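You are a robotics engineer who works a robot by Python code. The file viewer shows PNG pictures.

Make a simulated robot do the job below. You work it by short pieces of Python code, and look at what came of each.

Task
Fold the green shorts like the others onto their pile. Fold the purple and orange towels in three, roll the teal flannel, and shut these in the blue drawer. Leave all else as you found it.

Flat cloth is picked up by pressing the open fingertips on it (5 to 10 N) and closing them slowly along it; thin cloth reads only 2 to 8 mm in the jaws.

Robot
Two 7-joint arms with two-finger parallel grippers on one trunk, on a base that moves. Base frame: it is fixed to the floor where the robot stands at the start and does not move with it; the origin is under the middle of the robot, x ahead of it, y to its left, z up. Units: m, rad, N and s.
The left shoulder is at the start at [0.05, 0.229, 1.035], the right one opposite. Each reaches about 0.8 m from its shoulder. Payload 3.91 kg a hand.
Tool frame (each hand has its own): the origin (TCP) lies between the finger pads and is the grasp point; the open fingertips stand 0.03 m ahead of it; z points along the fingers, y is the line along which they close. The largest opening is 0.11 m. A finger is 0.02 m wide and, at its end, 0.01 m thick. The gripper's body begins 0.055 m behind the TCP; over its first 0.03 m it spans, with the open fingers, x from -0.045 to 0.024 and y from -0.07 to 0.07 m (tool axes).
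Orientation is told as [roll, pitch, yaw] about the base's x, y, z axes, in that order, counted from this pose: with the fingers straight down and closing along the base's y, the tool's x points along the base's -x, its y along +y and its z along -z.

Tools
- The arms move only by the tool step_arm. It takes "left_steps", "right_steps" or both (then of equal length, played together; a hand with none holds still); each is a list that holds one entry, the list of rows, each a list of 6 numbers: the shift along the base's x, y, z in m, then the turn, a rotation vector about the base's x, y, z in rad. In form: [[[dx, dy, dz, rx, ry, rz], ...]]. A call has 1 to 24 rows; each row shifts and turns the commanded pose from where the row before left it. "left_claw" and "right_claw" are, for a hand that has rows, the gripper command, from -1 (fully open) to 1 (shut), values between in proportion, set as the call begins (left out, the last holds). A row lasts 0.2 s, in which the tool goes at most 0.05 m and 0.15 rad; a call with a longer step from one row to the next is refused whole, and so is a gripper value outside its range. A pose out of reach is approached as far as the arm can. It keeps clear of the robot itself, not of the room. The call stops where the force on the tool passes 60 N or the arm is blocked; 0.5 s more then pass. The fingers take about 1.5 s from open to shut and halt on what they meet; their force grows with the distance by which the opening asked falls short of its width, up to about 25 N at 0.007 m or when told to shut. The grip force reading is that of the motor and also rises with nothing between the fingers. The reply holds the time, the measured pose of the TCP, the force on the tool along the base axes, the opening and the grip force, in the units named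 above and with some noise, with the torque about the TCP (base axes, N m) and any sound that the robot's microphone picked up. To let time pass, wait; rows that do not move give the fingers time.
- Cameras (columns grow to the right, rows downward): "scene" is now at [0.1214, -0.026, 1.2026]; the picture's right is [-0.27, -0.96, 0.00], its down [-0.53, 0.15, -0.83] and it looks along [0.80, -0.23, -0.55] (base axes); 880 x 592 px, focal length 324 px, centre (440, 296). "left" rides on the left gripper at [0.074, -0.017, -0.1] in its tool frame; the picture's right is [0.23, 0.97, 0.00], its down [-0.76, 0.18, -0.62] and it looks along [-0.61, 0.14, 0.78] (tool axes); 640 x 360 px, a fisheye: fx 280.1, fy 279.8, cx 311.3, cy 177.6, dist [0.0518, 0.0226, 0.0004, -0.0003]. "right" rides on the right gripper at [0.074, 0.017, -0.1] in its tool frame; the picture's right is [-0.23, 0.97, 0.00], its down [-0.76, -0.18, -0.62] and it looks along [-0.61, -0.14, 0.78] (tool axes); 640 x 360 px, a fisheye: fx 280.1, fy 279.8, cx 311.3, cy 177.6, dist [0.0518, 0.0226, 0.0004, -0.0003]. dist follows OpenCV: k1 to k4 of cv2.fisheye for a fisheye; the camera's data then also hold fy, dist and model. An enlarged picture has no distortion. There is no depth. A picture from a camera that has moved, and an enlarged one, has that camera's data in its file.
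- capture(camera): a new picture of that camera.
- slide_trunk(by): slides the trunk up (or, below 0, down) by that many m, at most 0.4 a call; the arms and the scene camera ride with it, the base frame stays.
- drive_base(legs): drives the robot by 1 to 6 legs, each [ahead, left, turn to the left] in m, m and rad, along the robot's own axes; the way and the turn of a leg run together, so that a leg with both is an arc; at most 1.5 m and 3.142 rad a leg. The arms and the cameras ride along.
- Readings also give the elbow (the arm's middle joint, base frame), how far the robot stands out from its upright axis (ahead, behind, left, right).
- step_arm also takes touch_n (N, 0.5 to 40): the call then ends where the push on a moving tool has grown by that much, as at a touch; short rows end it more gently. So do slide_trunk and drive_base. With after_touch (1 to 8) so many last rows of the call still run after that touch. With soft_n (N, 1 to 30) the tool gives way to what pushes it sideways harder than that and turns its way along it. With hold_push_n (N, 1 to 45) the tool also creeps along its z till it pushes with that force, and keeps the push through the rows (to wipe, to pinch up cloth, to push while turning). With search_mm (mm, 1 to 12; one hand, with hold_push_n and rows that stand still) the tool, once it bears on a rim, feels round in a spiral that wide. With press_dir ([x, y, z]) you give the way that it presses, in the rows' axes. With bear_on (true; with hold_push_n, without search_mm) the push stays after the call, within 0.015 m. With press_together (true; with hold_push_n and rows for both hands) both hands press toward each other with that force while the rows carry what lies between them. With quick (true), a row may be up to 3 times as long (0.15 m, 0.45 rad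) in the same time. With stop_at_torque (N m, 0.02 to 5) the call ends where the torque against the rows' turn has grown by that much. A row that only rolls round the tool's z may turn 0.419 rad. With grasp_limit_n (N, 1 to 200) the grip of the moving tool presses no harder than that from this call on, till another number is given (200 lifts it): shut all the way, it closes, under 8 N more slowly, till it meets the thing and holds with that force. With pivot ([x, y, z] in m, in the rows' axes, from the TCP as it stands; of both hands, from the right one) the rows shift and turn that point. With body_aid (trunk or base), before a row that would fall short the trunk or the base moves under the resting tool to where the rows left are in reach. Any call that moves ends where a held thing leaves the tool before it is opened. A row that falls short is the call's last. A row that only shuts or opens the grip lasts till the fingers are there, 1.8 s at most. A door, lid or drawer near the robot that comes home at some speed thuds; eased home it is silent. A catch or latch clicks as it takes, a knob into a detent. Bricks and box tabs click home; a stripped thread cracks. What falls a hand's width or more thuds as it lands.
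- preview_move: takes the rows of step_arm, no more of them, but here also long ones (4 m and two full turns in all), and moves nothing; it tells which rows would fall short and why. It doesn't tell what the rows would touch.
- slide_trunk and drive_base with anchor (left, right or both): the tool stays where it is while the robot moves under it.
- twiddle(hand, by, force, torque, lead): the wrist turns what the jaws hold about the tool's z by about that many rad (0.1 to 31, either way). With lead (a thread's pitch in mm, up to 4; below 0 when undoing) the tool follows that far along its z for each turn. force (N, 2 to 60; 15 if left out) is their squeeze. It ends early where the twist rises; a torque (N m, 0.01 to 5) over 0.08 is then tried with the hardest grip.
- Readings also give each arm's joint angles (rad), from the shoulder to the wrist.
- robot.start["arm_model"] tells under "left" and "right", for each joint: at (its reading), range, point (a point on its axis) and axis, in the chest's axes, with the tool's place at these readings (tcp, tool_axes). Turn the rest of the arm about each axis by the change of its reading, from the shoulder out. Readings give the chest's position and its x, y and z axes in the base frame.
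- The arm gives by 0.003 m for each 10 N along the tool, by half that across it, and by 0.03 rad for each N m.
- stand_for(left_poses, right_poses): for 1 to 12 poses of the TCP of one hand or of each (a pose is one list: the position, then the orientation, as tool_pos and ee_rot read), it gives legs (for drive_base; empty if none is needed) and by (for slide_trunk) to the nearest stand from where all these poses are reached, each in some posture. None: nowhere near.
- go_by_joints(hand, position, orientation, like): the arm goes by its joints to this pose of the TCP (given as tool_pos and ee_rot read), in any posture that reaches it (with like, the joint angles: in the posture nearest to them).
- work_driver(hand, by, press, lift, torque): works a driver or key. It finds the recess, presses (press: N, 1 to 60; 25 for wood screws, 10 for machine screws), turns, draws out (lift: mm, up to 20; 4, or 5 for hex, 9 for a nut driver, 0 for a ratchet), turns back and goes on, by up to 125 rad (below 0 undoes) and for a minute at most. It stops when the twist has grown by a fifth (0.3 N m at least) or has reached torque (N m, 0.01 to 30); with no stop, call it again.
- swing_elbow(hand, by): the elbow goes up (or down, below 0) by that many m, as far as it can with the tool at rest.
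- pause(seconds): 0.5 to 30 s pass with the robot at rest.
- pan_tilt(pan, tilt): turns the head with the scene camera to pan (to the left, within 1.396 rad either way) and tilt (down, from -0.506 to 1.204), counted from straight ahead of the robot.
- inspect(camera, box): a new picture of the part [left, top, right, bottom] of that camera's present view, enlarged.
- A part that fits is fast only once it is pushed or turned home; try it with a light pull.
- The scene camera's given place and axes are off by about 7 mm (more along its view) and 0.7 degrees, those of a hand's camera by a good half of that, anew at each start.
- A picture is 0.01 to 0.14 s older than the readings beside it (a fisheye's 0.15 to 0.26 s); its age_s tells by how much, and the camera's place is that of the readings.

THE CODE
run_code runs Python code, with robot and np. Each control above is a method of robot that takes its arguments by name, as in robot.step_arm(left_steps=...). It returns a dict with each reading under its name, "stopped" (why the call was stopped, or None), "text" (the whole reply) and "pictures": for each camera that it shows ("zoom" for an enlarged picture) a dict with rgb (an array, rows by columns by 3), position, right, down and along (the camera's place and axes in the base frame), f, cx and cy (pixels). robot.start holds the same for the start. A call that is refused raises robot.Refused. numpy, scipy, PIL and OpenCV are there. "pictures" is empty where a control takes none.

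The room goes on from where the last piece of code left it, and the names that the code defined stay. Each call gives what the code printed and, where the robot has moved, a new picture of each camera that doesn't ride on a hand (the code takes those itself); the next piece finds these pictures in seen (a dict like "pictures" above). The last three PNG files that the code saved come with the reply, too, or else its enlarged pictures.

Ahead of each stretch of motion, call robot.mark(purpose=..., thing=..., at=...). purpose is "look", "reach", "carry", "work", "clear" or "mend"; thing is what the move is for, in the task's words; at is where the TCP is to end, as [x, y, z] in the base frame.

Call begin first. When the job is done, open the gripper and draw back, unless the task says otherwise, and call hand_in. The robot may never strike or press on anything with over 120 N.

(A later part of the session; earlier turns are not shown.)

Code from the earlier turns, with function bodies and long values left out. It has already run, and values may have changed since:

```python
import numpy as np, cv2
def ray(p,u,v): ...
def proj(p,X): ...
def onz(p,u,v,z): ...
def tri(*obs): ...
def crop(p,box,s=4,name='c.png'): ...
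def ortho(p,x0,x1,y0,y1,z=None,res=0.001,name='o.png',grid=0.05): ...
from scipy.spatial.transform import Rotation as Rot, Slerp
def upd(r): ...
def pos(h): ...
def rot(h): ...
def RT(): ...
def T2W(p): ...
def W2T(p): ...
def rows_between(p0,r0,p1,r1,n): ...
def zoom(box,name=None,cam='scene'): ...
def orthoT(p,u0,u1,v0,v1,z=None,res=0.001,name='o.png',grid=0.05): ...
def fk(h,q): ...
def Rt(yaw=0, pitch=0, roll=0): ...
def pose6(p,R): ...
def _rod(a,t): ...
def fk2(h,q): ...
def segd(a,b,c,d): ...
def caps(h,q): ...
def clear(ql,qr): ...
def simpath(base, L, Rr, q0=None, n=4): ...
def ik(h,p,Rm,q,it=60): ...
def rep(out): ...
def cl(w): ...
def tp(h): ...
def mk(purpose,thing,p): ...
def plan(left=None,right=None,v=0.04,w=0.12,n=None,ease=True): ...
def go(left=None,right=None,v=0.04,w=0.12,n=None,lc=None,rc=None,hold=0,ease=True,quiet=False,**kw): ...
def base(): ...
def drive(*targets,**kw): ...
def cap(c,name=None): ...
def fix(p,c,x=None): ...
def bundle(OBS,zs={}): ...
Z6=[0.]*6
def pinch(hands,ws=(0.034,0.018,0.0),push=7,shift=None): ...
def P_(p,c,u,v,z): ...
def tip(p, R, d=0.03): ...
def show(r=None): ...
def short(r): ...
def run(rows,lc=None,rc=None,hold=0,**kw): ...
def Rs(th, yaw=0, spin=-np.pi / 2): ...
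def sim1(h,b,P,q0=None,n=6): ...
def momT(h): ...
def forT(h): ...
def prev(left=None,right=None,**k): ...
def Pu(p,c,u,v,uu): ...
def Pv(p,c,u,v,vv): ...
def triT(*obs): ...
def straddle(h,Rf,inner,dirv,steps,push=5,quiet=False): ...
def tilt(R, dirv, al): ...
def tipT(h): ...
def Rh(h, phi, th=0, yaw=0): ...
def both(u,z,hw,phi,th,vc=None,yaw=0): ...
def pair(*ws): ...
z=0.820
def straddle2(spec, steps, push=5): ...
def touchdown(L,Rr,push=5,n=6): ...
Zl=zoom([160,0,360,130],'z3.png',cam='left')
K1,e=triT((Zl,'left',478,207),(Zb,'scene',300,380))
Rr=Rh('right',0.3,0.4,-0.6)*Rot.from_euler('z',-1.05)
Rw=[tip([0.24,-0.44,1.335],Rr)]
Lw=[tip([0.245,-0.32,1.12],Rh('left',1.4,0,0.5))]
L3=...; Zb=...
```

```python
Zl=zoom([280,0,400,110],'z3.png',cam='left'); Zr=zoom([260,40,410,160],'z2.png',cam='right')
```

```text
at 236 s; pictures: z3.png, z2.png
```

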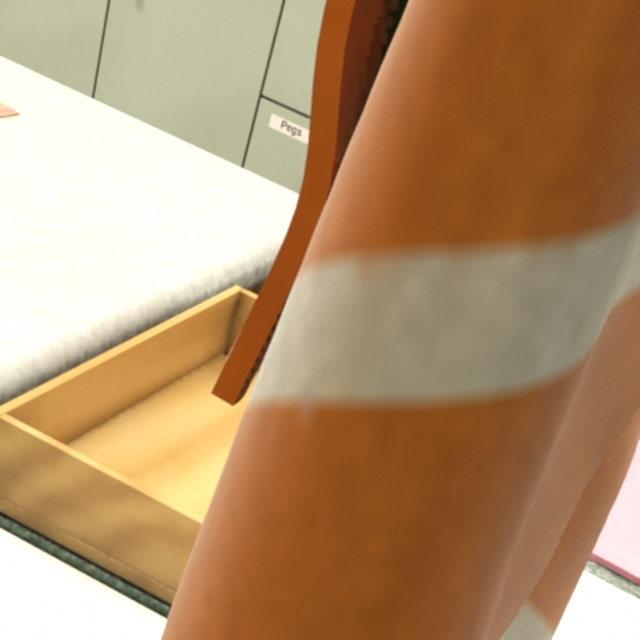

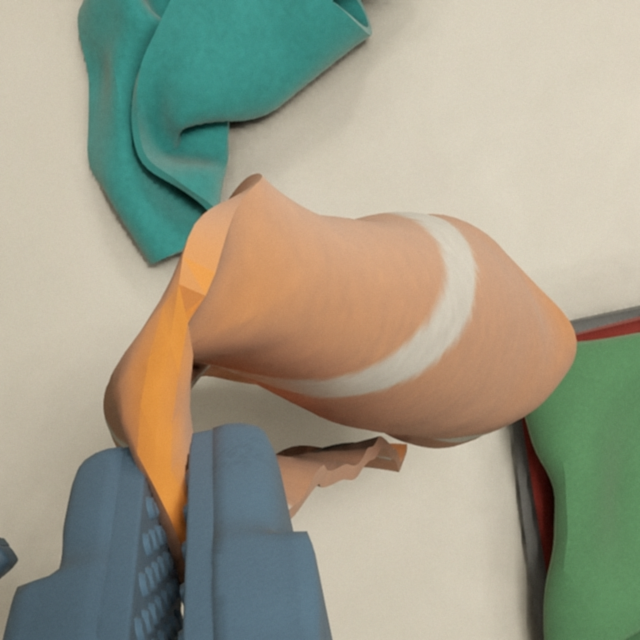

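```python
K1,e=triT((Zl,'left',222,399),(Zr,'right',258,176)); print(K1,e,np.linalg.norm(K1-tipT('right')))
o=W2T(fix(Zl,'left')['position']); print(o,np.degrees(np.arctan2(*(K1-o)[1::-1])))
for q in [(340,218),(410,212),(480,235),(575,345)]: print(q,P_(Zr,'right',*q,1.10))
for vv in (-0.38,-0.40,-0.42): print('flute edge',Pv(Zl,'left',250,400,vv))
```

```text
[ 0.3184 -0.45    1.104 ] [0.0123 0.0123] 0.24499186442112236
[ 0.2081 -0.2113  1.216 ] -65.19929294413389
(340, 218) [ 0.3122 -0.4706  1.1   ]
(410, 212) [ 0.3089 -0.4934  1.1   ]
(480, 235) [ 0.2966 -0.5143  1.1   ]
(575, 345) [ 0.2555 -0.539   1.1   ]
flute edge [ 0.2729 -0.38    1.1375]
flute edge [ 0.2805 -0.4     1.1282]
flute edge [ 0.2882 -0.42    1.1189]
at 236 s; pictures: none, as the robot has not moved
```

```python
Lw=[tip([0.29,-0.33,1.118],Rh('left',1.4,0,0.2)),tip([0.315,-0.37,1.115],Rh('left',1.4,0,0.0))]
if prev(Lw,None):
    r=go(Lw,None,v=0.025,lc=cl(0.036))
    L3=cap('left','l.png'); R3=cap('right','r.png'); crop(L3,(220,0,420,160),4,'a.png')
```

```text
7 rows: every row is in reach
left [ 0.3153 -0.341   1.1205] rpy [0.03 1.4  1.6 ] F [0.5, 0.8, 0.4] gap 0.036 0.0 q [ 1.36  0.61 -1.33  1.33 -0.47  0.91 -1.34]
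right [ 0.2249 -0.4409  1.362 ] rpy [-0.04  0.49  3.12] F [0.3, -0.3, -0.6] gap 0.0041 25.2 q [ 2.39  0.38 -1.59  1.4  -1.27  1.7   1.07]
stopped None t 238.4
at 239 s; pictures: scene, l.png, r.png, a.png
```

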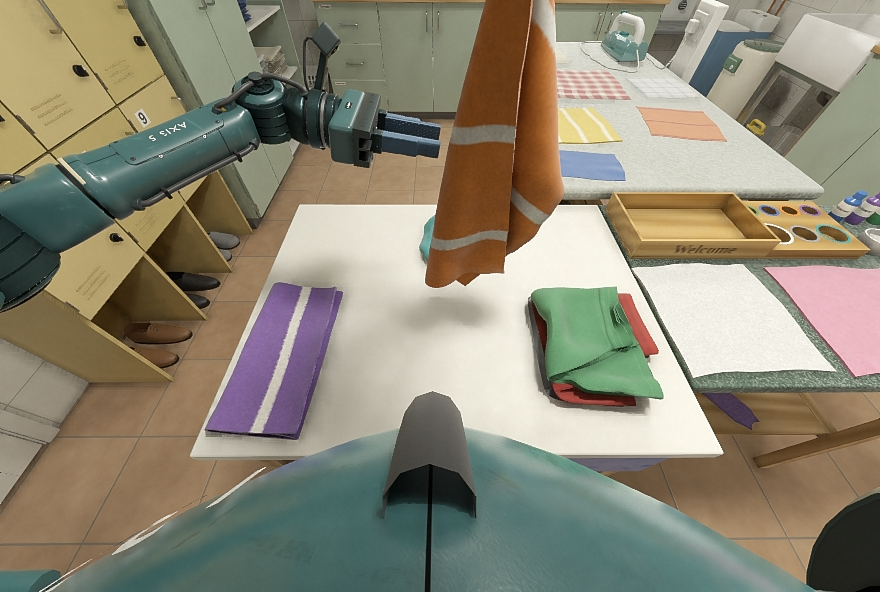

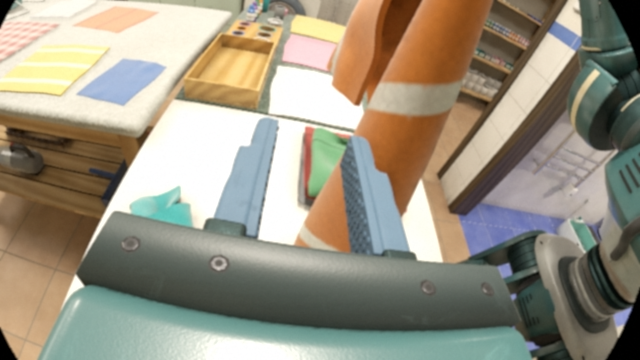

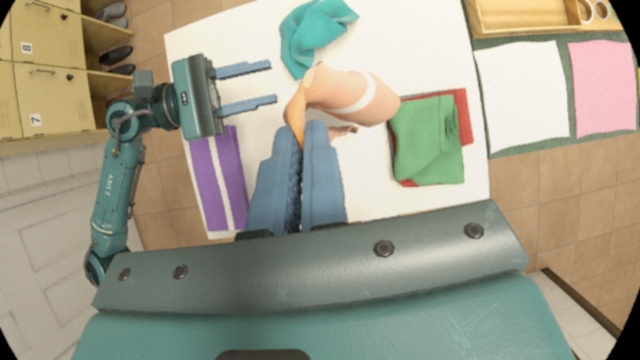

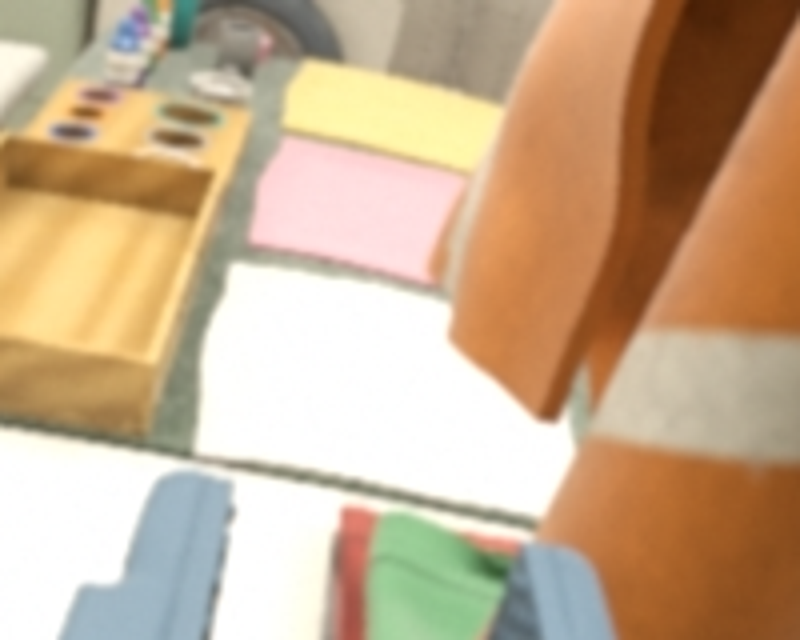

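```python
K1,e=triT((Zl,'left',222,399),(L3,'left',357,104)); print(K1,e,np.linalg.norm(K1-tipT('right')))
print('seen from right cam at',proj(fix(Zr,'right'),T2W(K1)))
for vv in (-0.44,-0.46,-0.48): print('flap',Pv(L3,'left',332,85,vv),proj(fix(Zr,'right'),T2W(Pv(L3,'left',332,85,vv))))
for vv in (-0.39,-0.41,-0.43): print('flute',Pv(L3,'left',367,108,vv))
```

```text
[ 0.2897 -0.4114  1.1213] [0.0003 0.0003] 0.2220409246329839
seen from right cam at [171.9439 319.6237]
flap [ 0.3042 -0.44    1.1154] [250.4192 256.6721]
flap [ 0.3009 -0.46    1.1047] [314.3558 257.844 ]
flap [ 0.2976 -0.48    1.094 ] [375.7304 258.969 ]
flute [ 0.2896 -0.39    1.1333]
flute [ 0.2829 -0.41    1.1213]
flute [ 0.2761 -0.43    1.1093]
at 239 s; pictures: none, as the robot has not moved
```

```python
d=np.array([0.3,-0.954,0]); nrm=np.array([0.954,0.3,0]); Rl=Rh('left',1.4,0,0.3)
g=K1+0.03*d+0.006*nrm+[0,0,0.006]
r=go([tip(g-0.05*d,Rl),tip(g,Rl)],None,v=0.018,lc=cl(0.028))
L3=cap('left','l.png'); R3=cap('right','r.png'); crop(L3,(220,40,420,240),4,'a.png')
```

```text
left [ 0.296  -0.4103  1.132 ] rpy [-0.04  1.4   1.83] F [0.8, 0.6, 0.2] gap 0.0281 0.1 q [ 1.51  0.6  -1.57  1.67 -0.66  0.26 -0.99]
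right [ 0.2251 -0.4411  1.3625] rpy [-0.04  0.49  3.12] F [0.0, -0.1, -0.7] gap 0.0041 25.6 q [ 2.39  0.38 -1.59  1.4  -1.27  1.7   1.06]
stopped None t 240.7
at 241 s; pictures: scene, l.png, r.png, a.png
```

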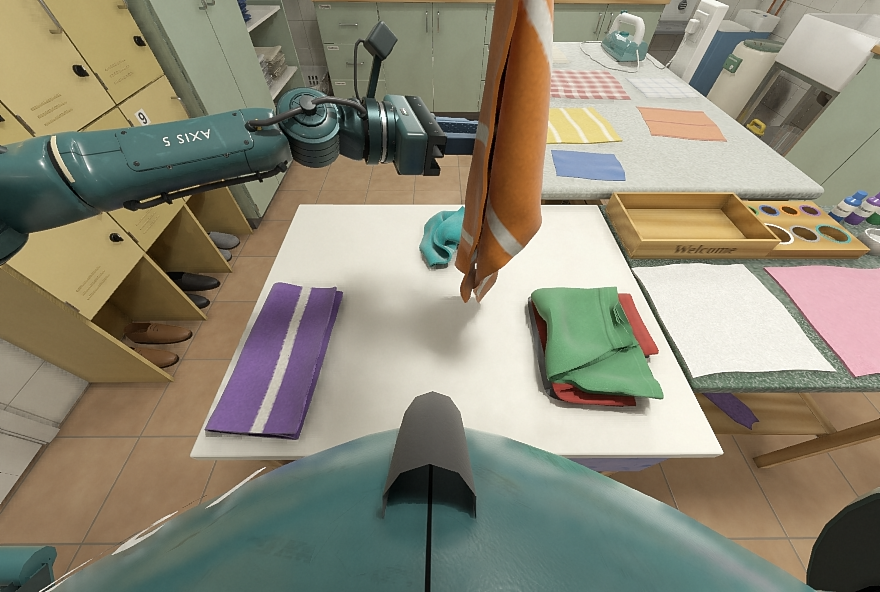

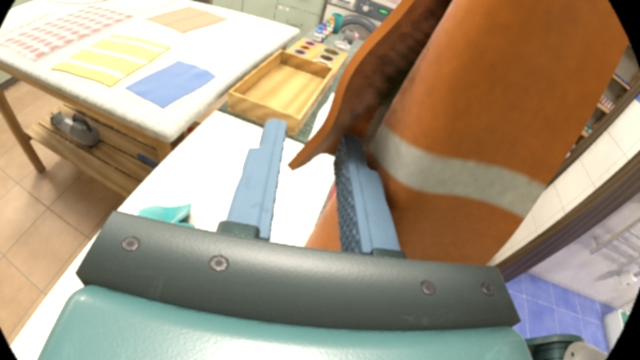

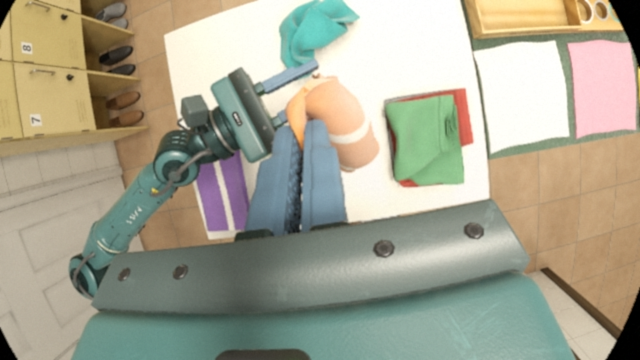

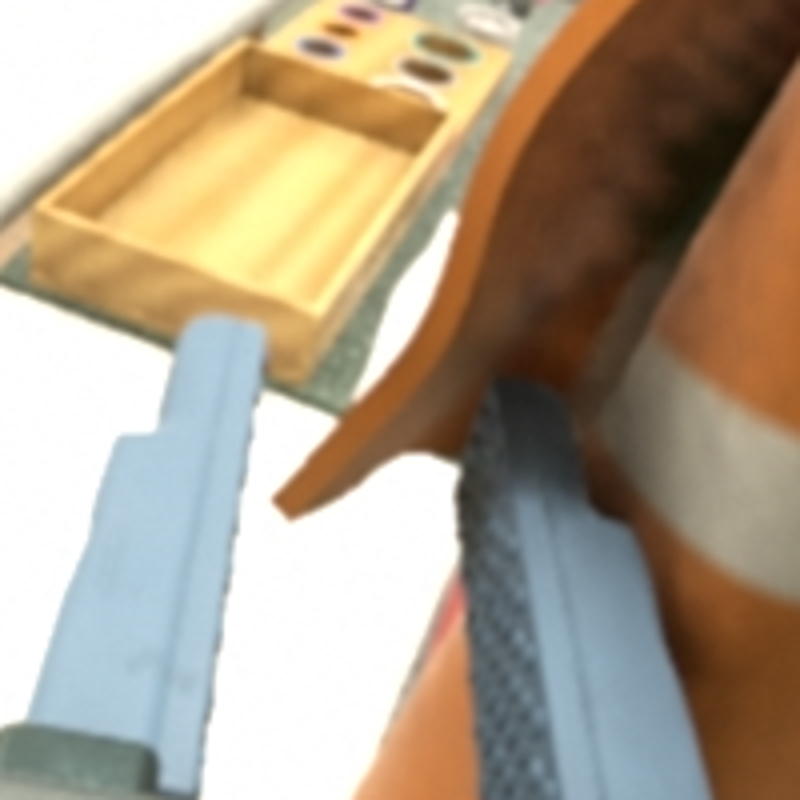

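```python
for z_ in (1.115,1.121,1.127):
    P=P_(L3,'left',291,168,z_); print(z_,P,'depth',(tipT('left')-P)@d,'side',(P-tipT('left'))@nrm,np.linalg.norm(P-tipT('right')))
print(triT((L3,'left',291,168),(R3,'right',314,73)),tipT('left'))
```

```text
1.115 [ 0.3111 -0.4271  1.115 ] depth 0.009070337719420259 side 0.009494966264459954 0.23279779209048884
1.121 [ 0.3098 -0.4215  1.121 ] depth 0.014803284436330241 side 0.00999866191814817 0.2271105004945933
1.127 [ 0.3086 -0.4158  1.127 ] depth 0.020536231153240204 side 0.010502357571836438 0.22158921444715035
(array([ 0.3143, -0.4332,  1.1088]), array([0.0019, 0.0019])) [ 0.3047 -0.4386  1.127 ]
at 241 s; pictures: none, as the robot has not moved
```

```python
g2=tipT('left')+0.017*d+0.005*nrm+[0,0,-0.005]
r=go([tip(g2,Rh('left',1.4,0,0.2))],None,n=3,quiet=True)
L3=cap('left','l.png'); R3=cap('right','r.png'); crop(L3,(220,40,420,240),4,'a.png')
```

```text
at 245 s; pictures: scene, l.png, r.png, a.png
```

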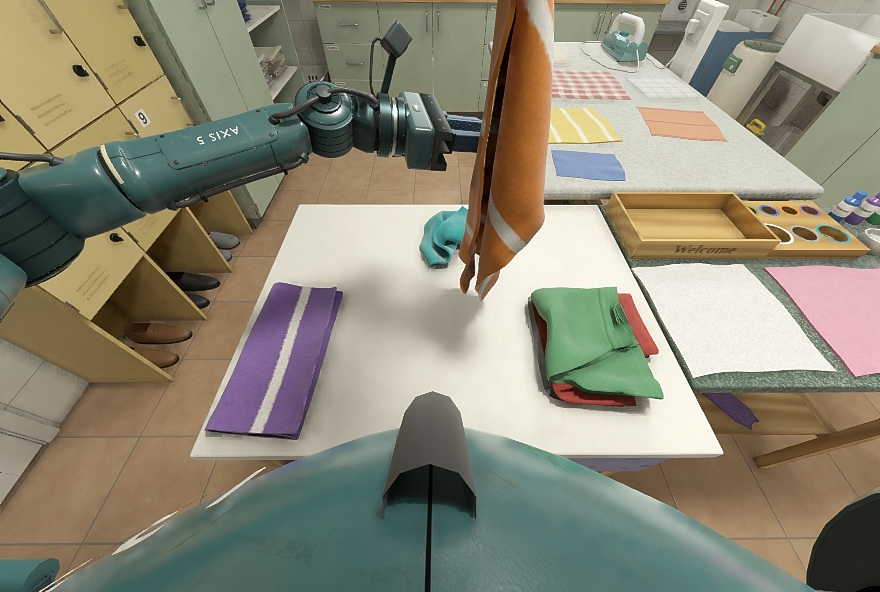

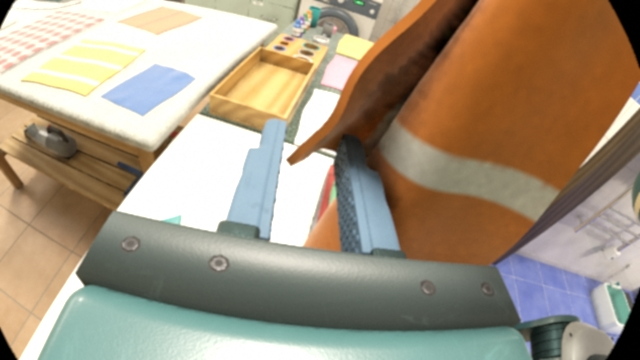

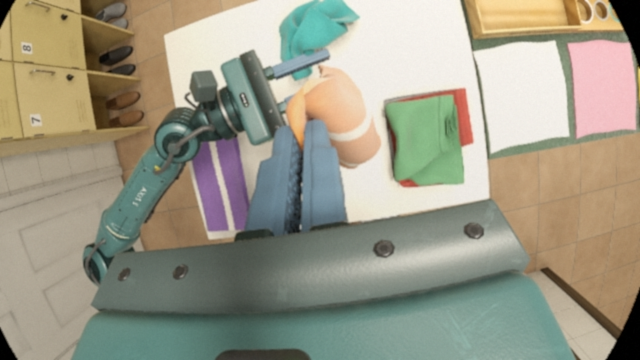

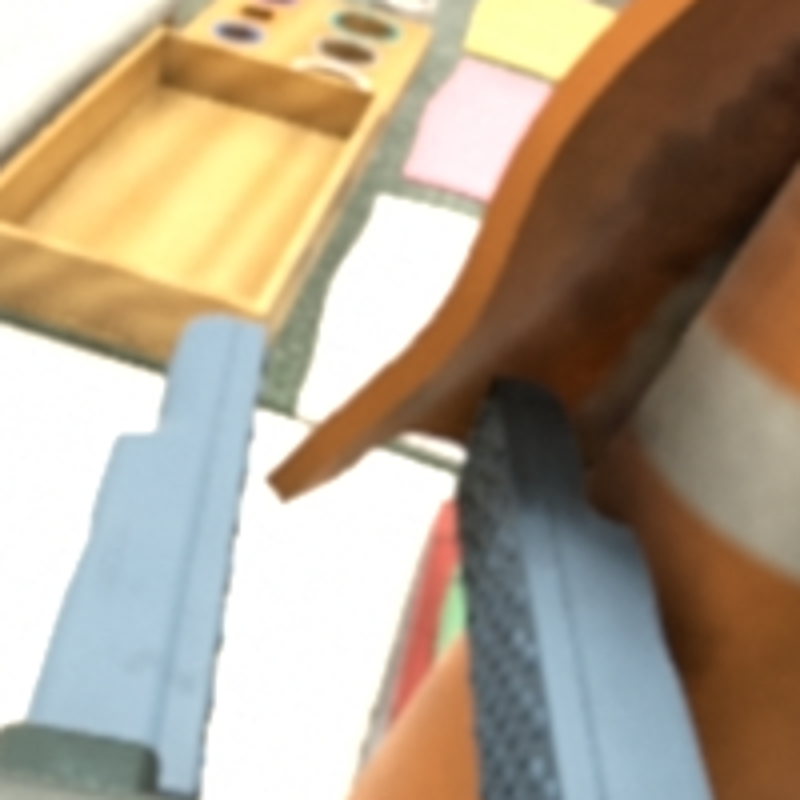

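```python
r=run({'left':[Z6]*4},lc=1.0); print(r['left_finger_gap'],r['left_finger_force'],tipT('left'),np.linalg.norm(tipT('left')-tipT('right')))
L3=cap('left','l.png'); crop(L3,(220,40,420,240),4,'a.png')
```

```text
0.0026 25.1 [ 0.3144 -0.4531  1.1222] 0.22696494310737486
at 248 s; pictures: scene, l.png, a.png
```

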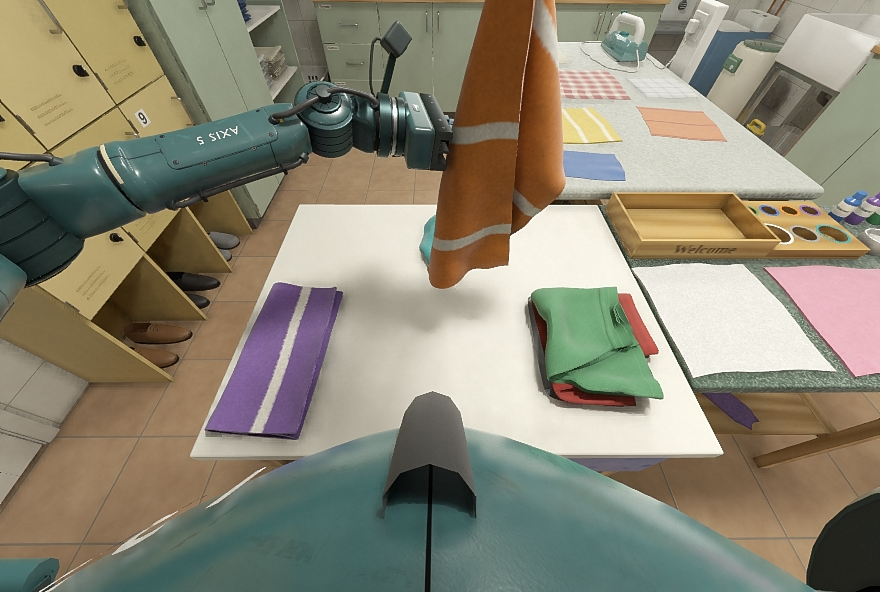

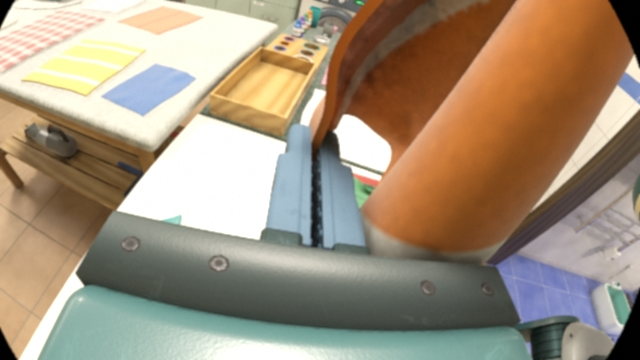

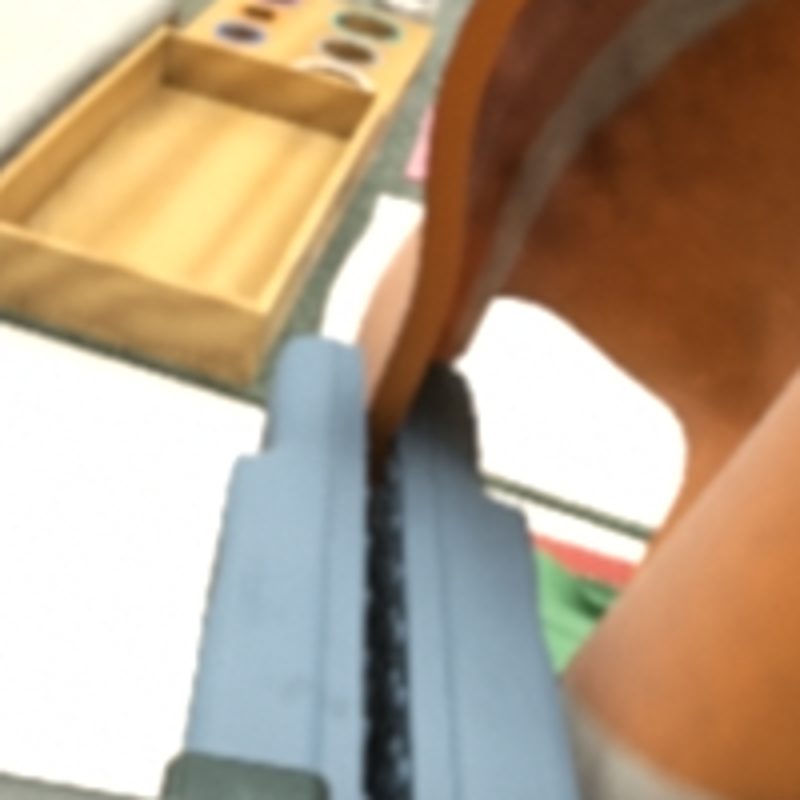

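```python
VC=-0.365
mk('work','orange towel',[0.27,-0.365,1.27])
Lw=[tip([0.30,-0.35,1.165],Rh('left',1.1,0.1,0.1)),tip([0.28,VC+0.112,1.245],Rh('left',0.5,0.3))]
Rw=[tip([0.255,-0.465,1.30],Rh('right',0.4,0.35,-0.7)),tip([0.28,VC-0.112,1.245],Rh('right',0.5,0.3))]
if prev(Lw,Rw):
    r=go(Lw,Rw,v=0.03,w=0.11,hold=3)
    L3=cap('left','l.png'); R3=cap('right','r.png'); Zb=zoom([290,0,590,320],'z2.png')
```

```text
16 rows: every row is in reach
left [ 0.2727 -0.2384  1.27  ] rpy [-0.34  0.48  1.41] F [0.8, 0.5, -0.2] gap 0.0026 25.0 q [ 2.2   0.7  -1.73  1.48 -0.95  1.31 -0.85]
right [ 0.2719 -0.4913  1.2697] rpy [ 0.34  0.48 -1.42] F [-0.2, -0.1, -0.2] gap 0.0041 25.3 q [ 1.97  0.69 -1.37  1.49 -1.18  1.47 -0.72]
stopped None t 252.4
at 253 s; pictures: scene, l.png, r.png, z2.png
```

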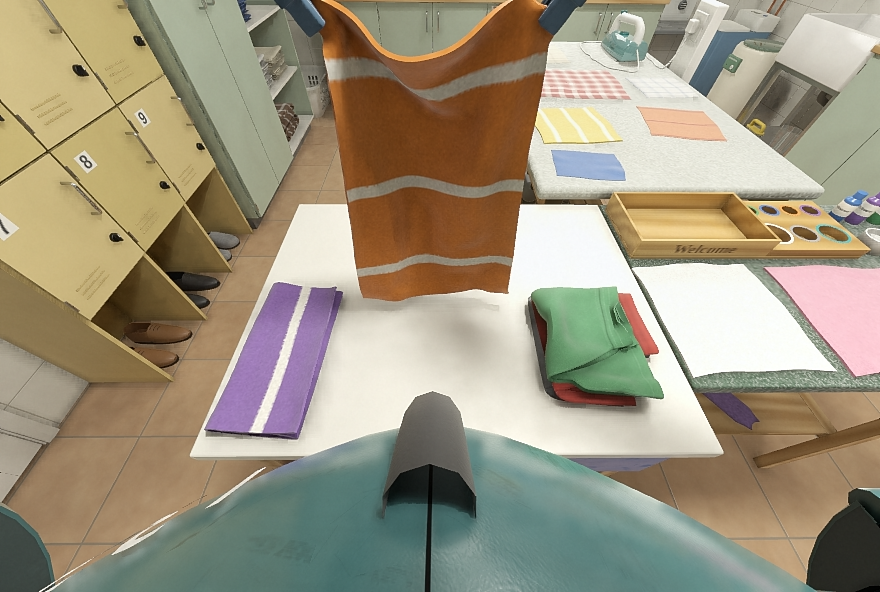

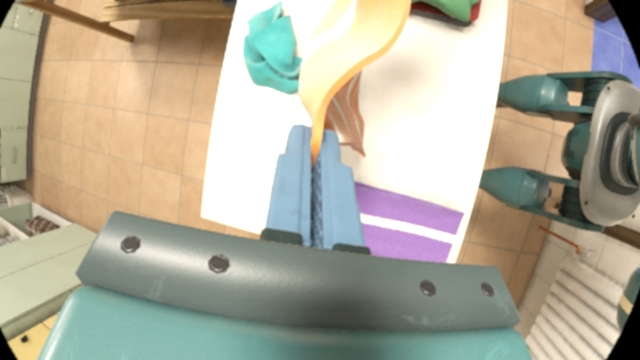

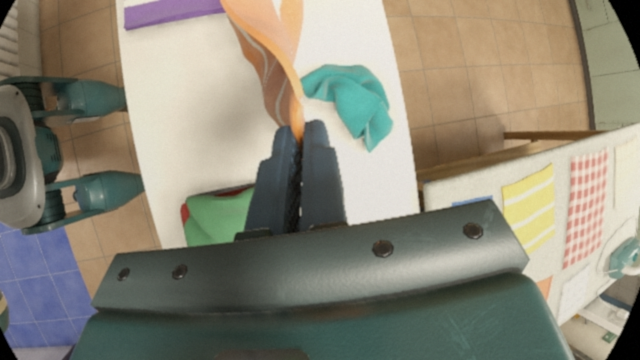

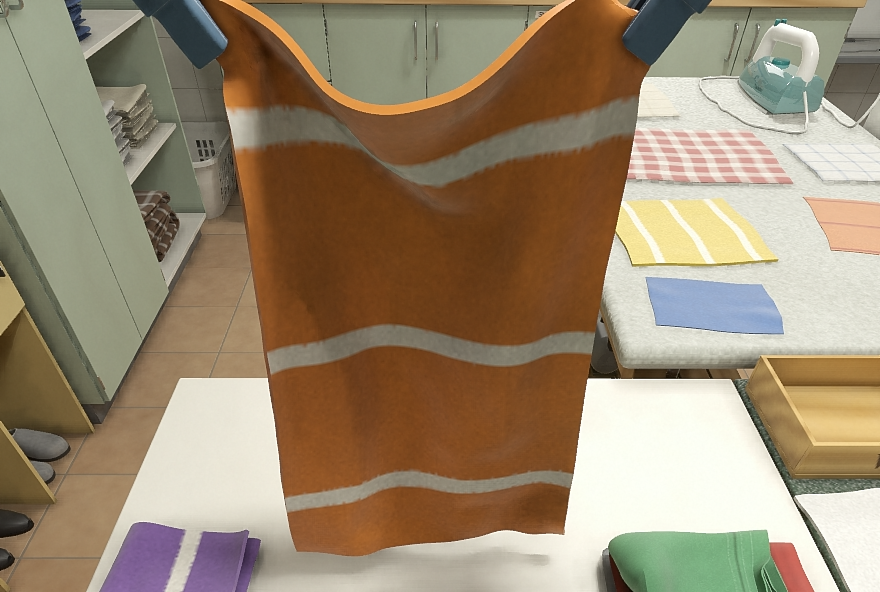

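```python
Lw,Rw=pair((0.315,1.235,0.124,0.38,0.4),(0.285,1.175,0.126,0.33,0.35),(0.17,1.095,0.126,0.28,0.2),(0.06,1.015,0.126,0.25,-0.1))
L2w,R2w=pair((-0.015,0.945,0.126,0.22,-0.4),(0.02,0.925,0.126,0.22,-0.5),(0.135,0.845,0.126,0.2,-0.75))
if prev(Lw+L2w,Rw+R2w):
    r=go(Lw,Rw,v=0.028)
    L3=cap('left','l.png'); R3=cap('right','r.png'); Zb=zoom([290,190,590,430],'z2.png')
```

```text
19 rows: every row is in reach
left [ 0.0622 -0.2318  1.0442] rpy [0.1  0.24 1.6 ] F [0.7, -0.2, -0.2] gap 0.0026 24.3 q [ 2.14  0.91 -2.03  2.34 -1.16  1.13 -0.29]
right [ 0.063  -0.4987  1.0441] rpy [-0.1   0.25 -1.59] F [0.1, 0.2, -0.3] gap 0.0041 25.9 q [ 1.76  0.95 -1.62  2.33 -1.28  1.34 -0.19]
stopped None t 259.3
at 260 s; pictures: scene, l.png, r.png, z2.png
```

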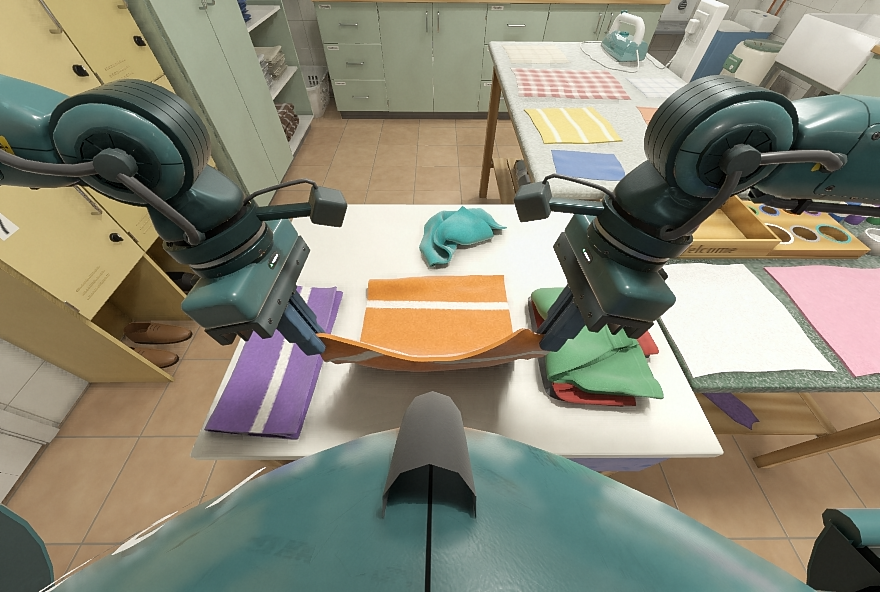

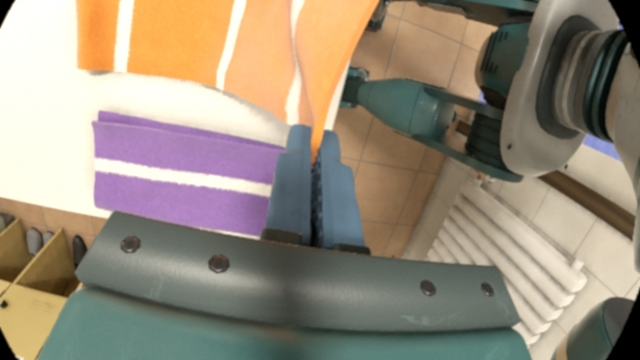

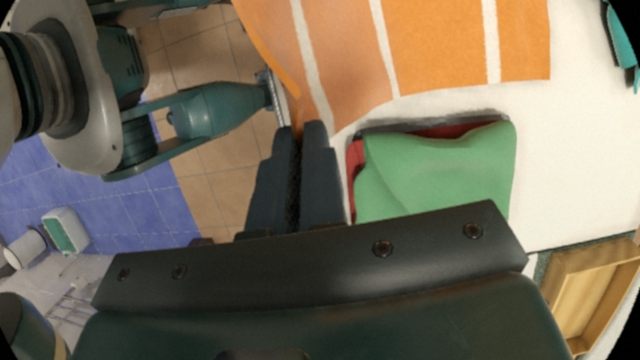

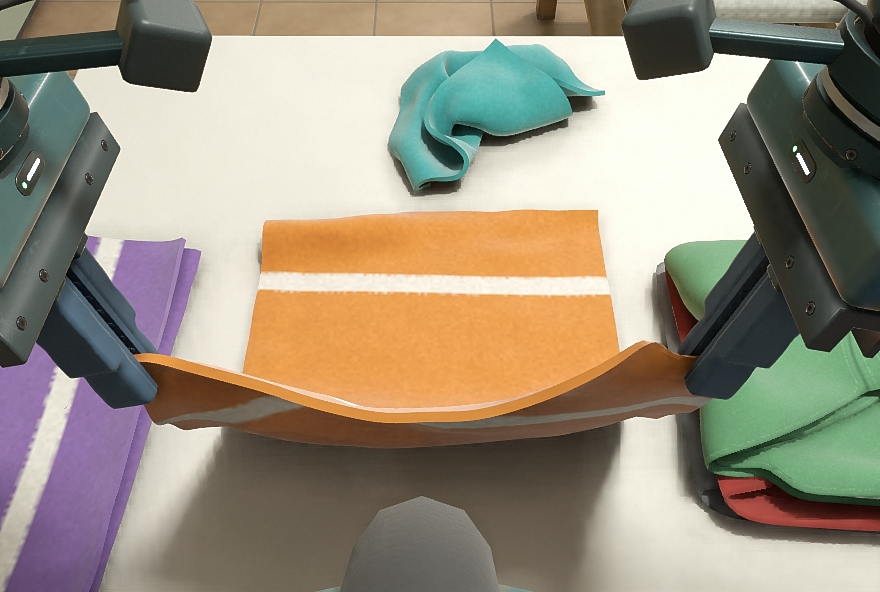

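```python
Zl=zoom([50,10,170,110],'z3.png',cam='left')
print('B',P_(Zb,'scene',264,221,0.824),P_(Zb,'scene',598,210,z),'s1',P_(Zb,'scene',259,281,z),P_(Zb,'scene',608,286,z))
print('L',P_(L3,'left',78,68,0.824),P_(L3,'left',120,72,z),P_(L3,'left',220,89,z))
print('R',P_(R3,'right',550,79,z),P_(R3,'right',494,83,z),P_(R3,'right',396,98,z))
```

```text
B [ 0.3245 -0.2292  0.824 ] [ 0.3398 -0.5117  0.82  ] s1 [ 0.2646 -0.2323  0.82  ] [ 0.2587 -0.5089  0.82  ]
L [ 0.3232 -0.2325  0.824 ] [ 0.2659 -0.2319  0.82  ] [ 0.1392 -0.2273  0.82  ]
R [ 0.3419 -0.5128  0.82  ] [ 0.2605 -0.5114  0.82  ] [ 0.1358 -0.5149  0.82  ]
at 260 s; pictures: z3.png
```

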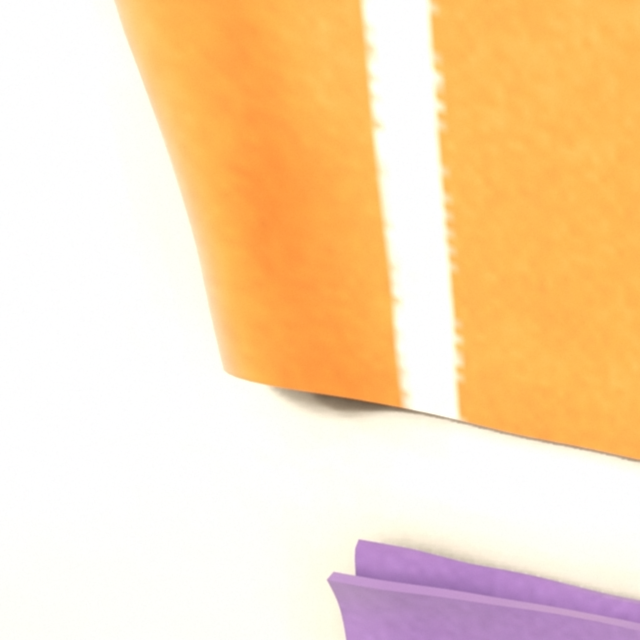

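```python
r=go(*pair((0.02,0.98,0.127,0.24,-0.25),(-0.02,0.943,0.128,0.22,-0.42)),v=0.025)
L3=cap('left','l.png'); R3=cap('right','r.png'); Zb=zoom([290,190,590,430],'z2.png')
```

```text
left [-0.0075 -0.2306  0.969 ] rpy [0.43 0.21 1.66] F [0.8, 0.2, 0.4] gap 0.0026 24.8 q [ 1.92  0.86 -2.16  2.37 -1.13  1.05 -0.3 ]
right [-0.0078 -0.4996  0.9694] rpy [-0.43  0.2  -1.67] F [0.1, 0.3, -0.4] gap 0.0041 25.1 q [ 1.57  0.93 -1.78  2.37 -1.26  1.26 -0.17]
stopped None t 261.6
at 262 s; pictures: scene, l.png, r.png, z2.png
```

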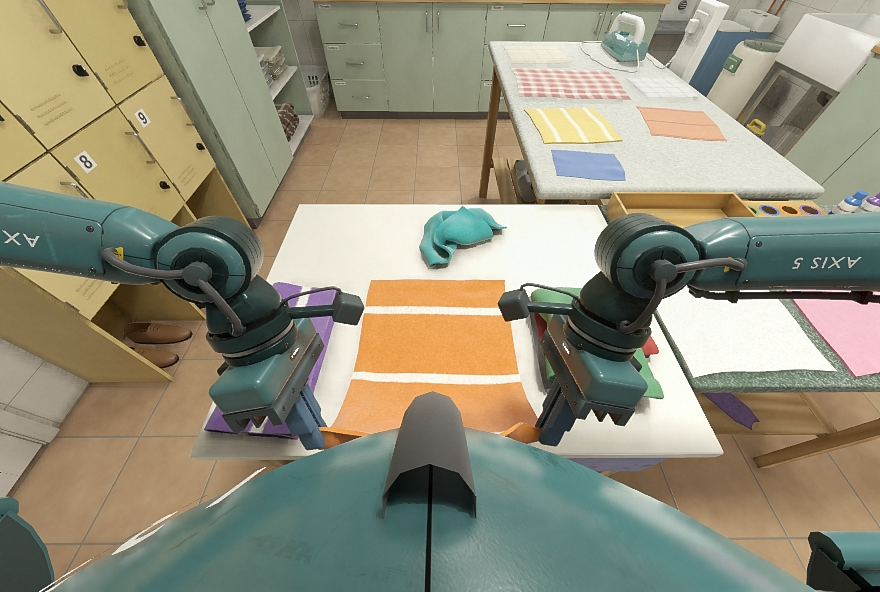

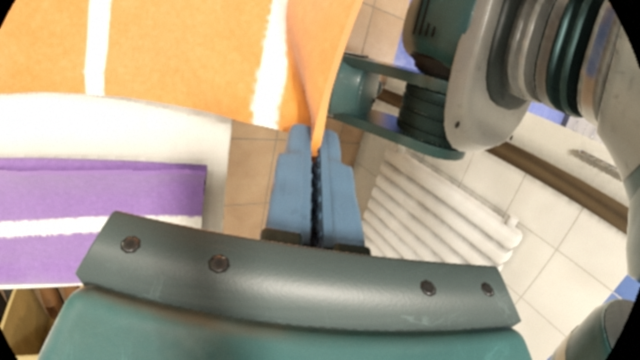

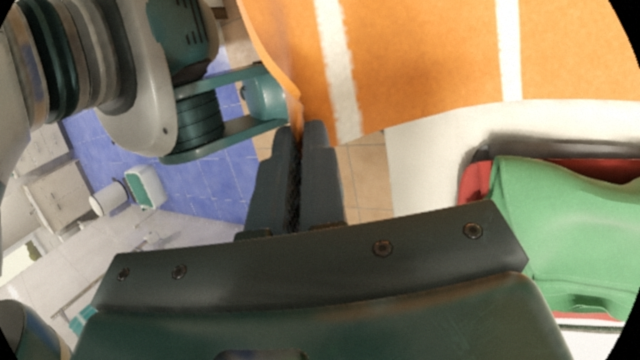

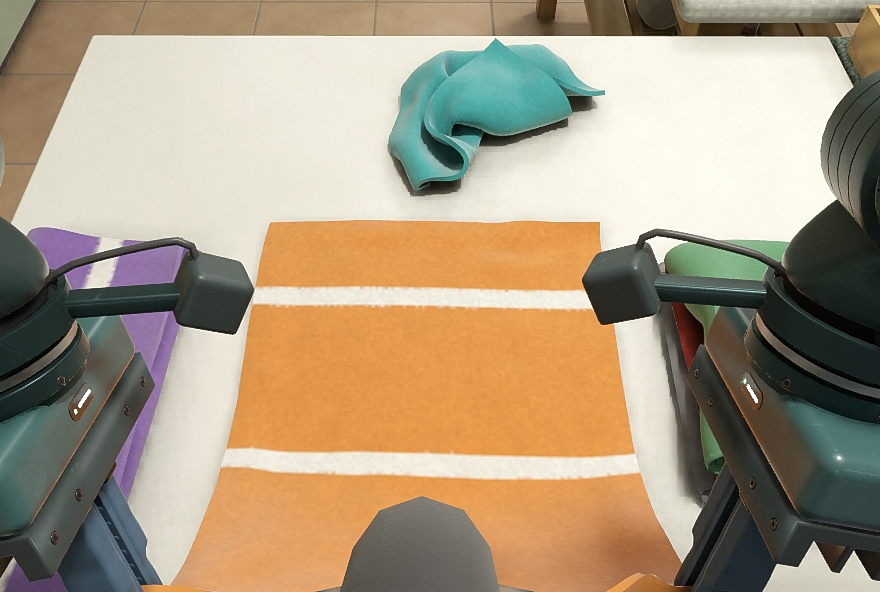

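```python
def pair2(*ws):
    L=[];Rr=[]
    for u,z_,hw,pl,pr,th,yaw in ws:
        L.append(both(u,z_,hw,pl,th,None,yaw)[0]); Rr.append(both(u,z_,hw,pr,th,None,yaw)[1])
    return L,Rr
print('B',P_(Zb,'scene',270,222,z),P_(Zb,'scene',599,223,z),'s2',P_(Zb,'scene',224,458,z),P_(Zb,'scene',637,464,z))
print('L s3',Pv(L3,'left',264,125,-0.228),'R s3',Pv(R3,'right',349,141,-0.51),tipT('left'),tipT('right'))
VC=-0.368
Lw,Rw=pair2((0.015,0.925,0.128,0.18,0.05,-0.48,0),(0.085,0.895,0.128,0.12,-0.1,-0.6,0),(0.142,0.845,0.128,0.1,-0.14,-0.65,0))
if prev(Lw,Rw):
    r=go(Lw,Rw,v=0.022)
    L3=cap('left','l.png'); R3=cap('right','r.png'); Zb=zoom([290,220,590,460],'z2.png')
```

```text
B [ 0.3267 -0.2334  0.82  ] [ 0.3248 -0.5106  0.82  ] s2 [ 0.1143 -0.2287  0.82  ] [ 0.1085 -0.5077  0.82  ]
L s3 [-0.0114 -0.228   0.8861] R s3 [-0.007  -0.51    0.9067] [-0.0195 -0.2372  0.9423] [-0.0198 -0.4929  0.9427]
8 rows: every row is in reach
left [ 0.16   -0.237   0.8697] rpy [0.65 0.08 1.63] F [1.2, 0.7, 0.6] gap 0.0026 25.2 q [ 1.57  0.42 -2.13  1.37 -0.88  1.4  -0.84]
right [ 0.16   -0.4919  0.8693] rpy [-0.65 -0.11 -1.48] F [0.1, 0.2, -0.3] gap 0.0041 25.1 q [ 1.42  0.35 -1.89  1.31 -1.18  1.68 -0.69]
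stopped None t 264.6
at 265 s; pictures: scene, l.png, r.png, z2.png
```

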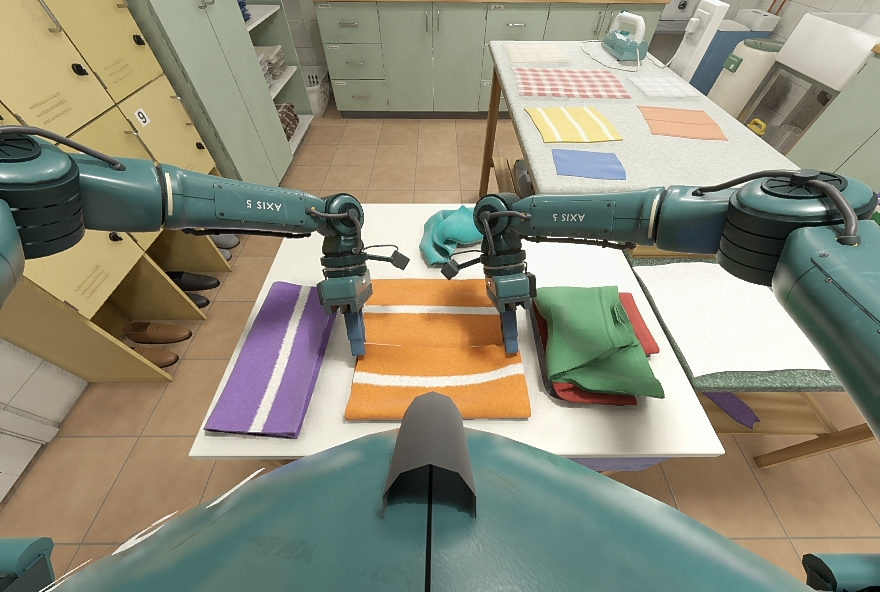

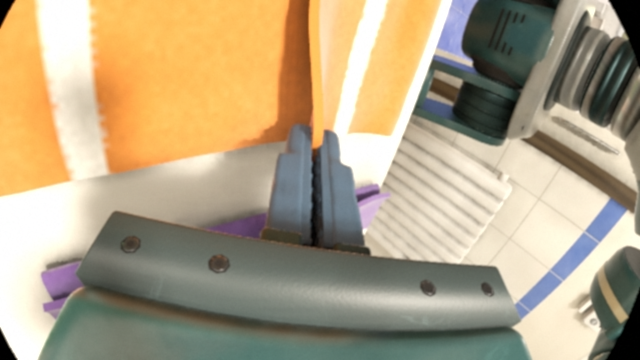

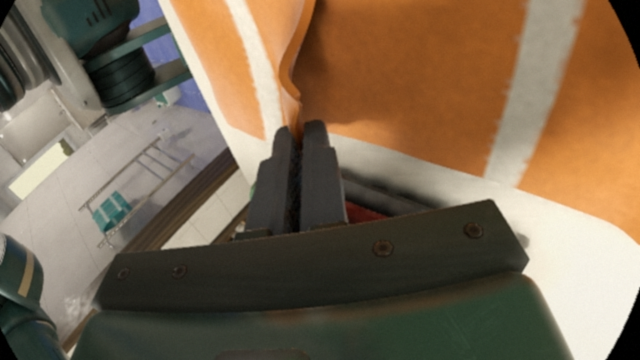

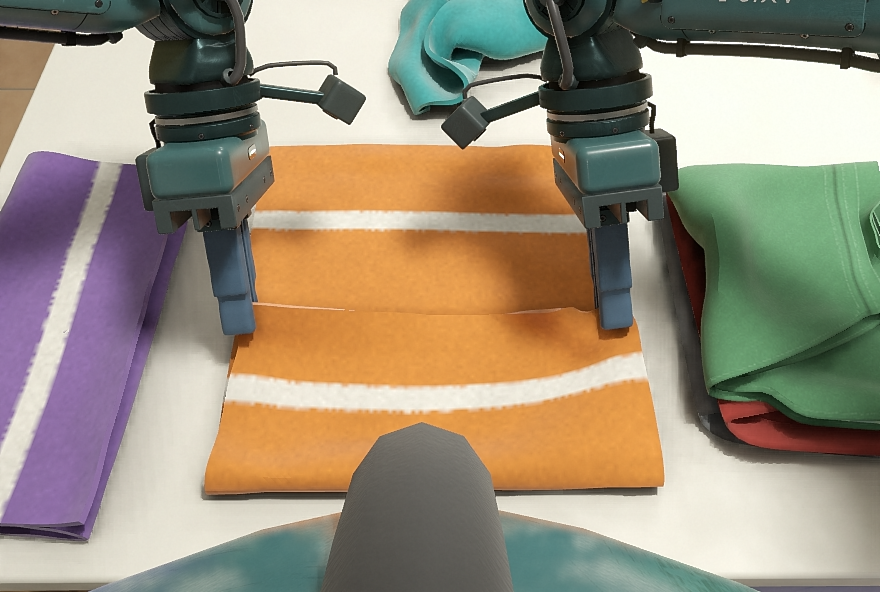

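```python
print('fold',P_(Zb,'scene',204,490,0.826),P_(Zb,'scene',663,484,0.826))
print('A edge mid',P_(Zb,'scene',430,313,0.834),'s3',P_(Zb,'scene',430,398,0.832),P_(Zb,'scene',228,387,0.836),P_(Zb,'scene',645,366,0.84))
print('B',P_(Zb,'scene',280,146,z),P_(Zb,'scene',545,146,z))
```

```text
fold [ 0.0411 -0.2299  0.826 ] [ 0.043  -0.5115  0.826 ]
A edge mid [ 0.1588 -0.3681  0.834 ] s3 [ 0.0971 -0.368   0.832 ] [ 0.1036 -0.2367  0.836 ] [ 0.1151 -0.5096  0.84  ]
B [ 0.3268 -0.2421  0.82  ] [ 0.3262 -0.4649  0.82  ]
at 265 s; pictures: none, as the robot has not moved
```

```python
r=go([both(0.154,0.843,0.129,0.1,-0.65)[0]],[both(0.145,0.843,0.129,-0.14,-0.65)[1]],n=2,quiet=True)
mk('reach','orange towel',[0.308,-0.37,0.85])
r=run({'left':[Z6]*2,'right':[Z6]*2},lc=cl(0.02),rc=cl(0.02))
VC=-0.371
r=go(*pair2((0.188,0.86,0.128,0.1,-0.12,-0.55,0),(0.25,0.875,0.12,0.1,0.0,-0.3,0),(0.308,0.85,0.115,0.1,0.08,-0.08,0)),v=0.03,lc=cl(0.046),rc=cl(0.046))
L3=cap('left','l.png'); R3=cap('right','r.png'); Zb=zoom([290,220,590,460],'z2.png')
```

```text
left [ 0.3106 -0.2538  0.8795] rpy [0.08 0.1  1.57] F [0.8, 0.4, 0.1] gap 0.0458 0.0 q [ 1.62  0.3  -2.12  1.13 -1.13  1.12 -0.89]
right [ 0.3107 -0.4885  0.8798] rpy [-0.08  0.08 -1.58] F [0.0, -0.2, -0.3] gap 0.0461 0.1 q [ 1.47  0.37 -1.81  1.13 -1.41  1.28 -0.83]
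stopped None t 268.5
at 268 s; pictures: scene, l.png, r.png, z2.png
```

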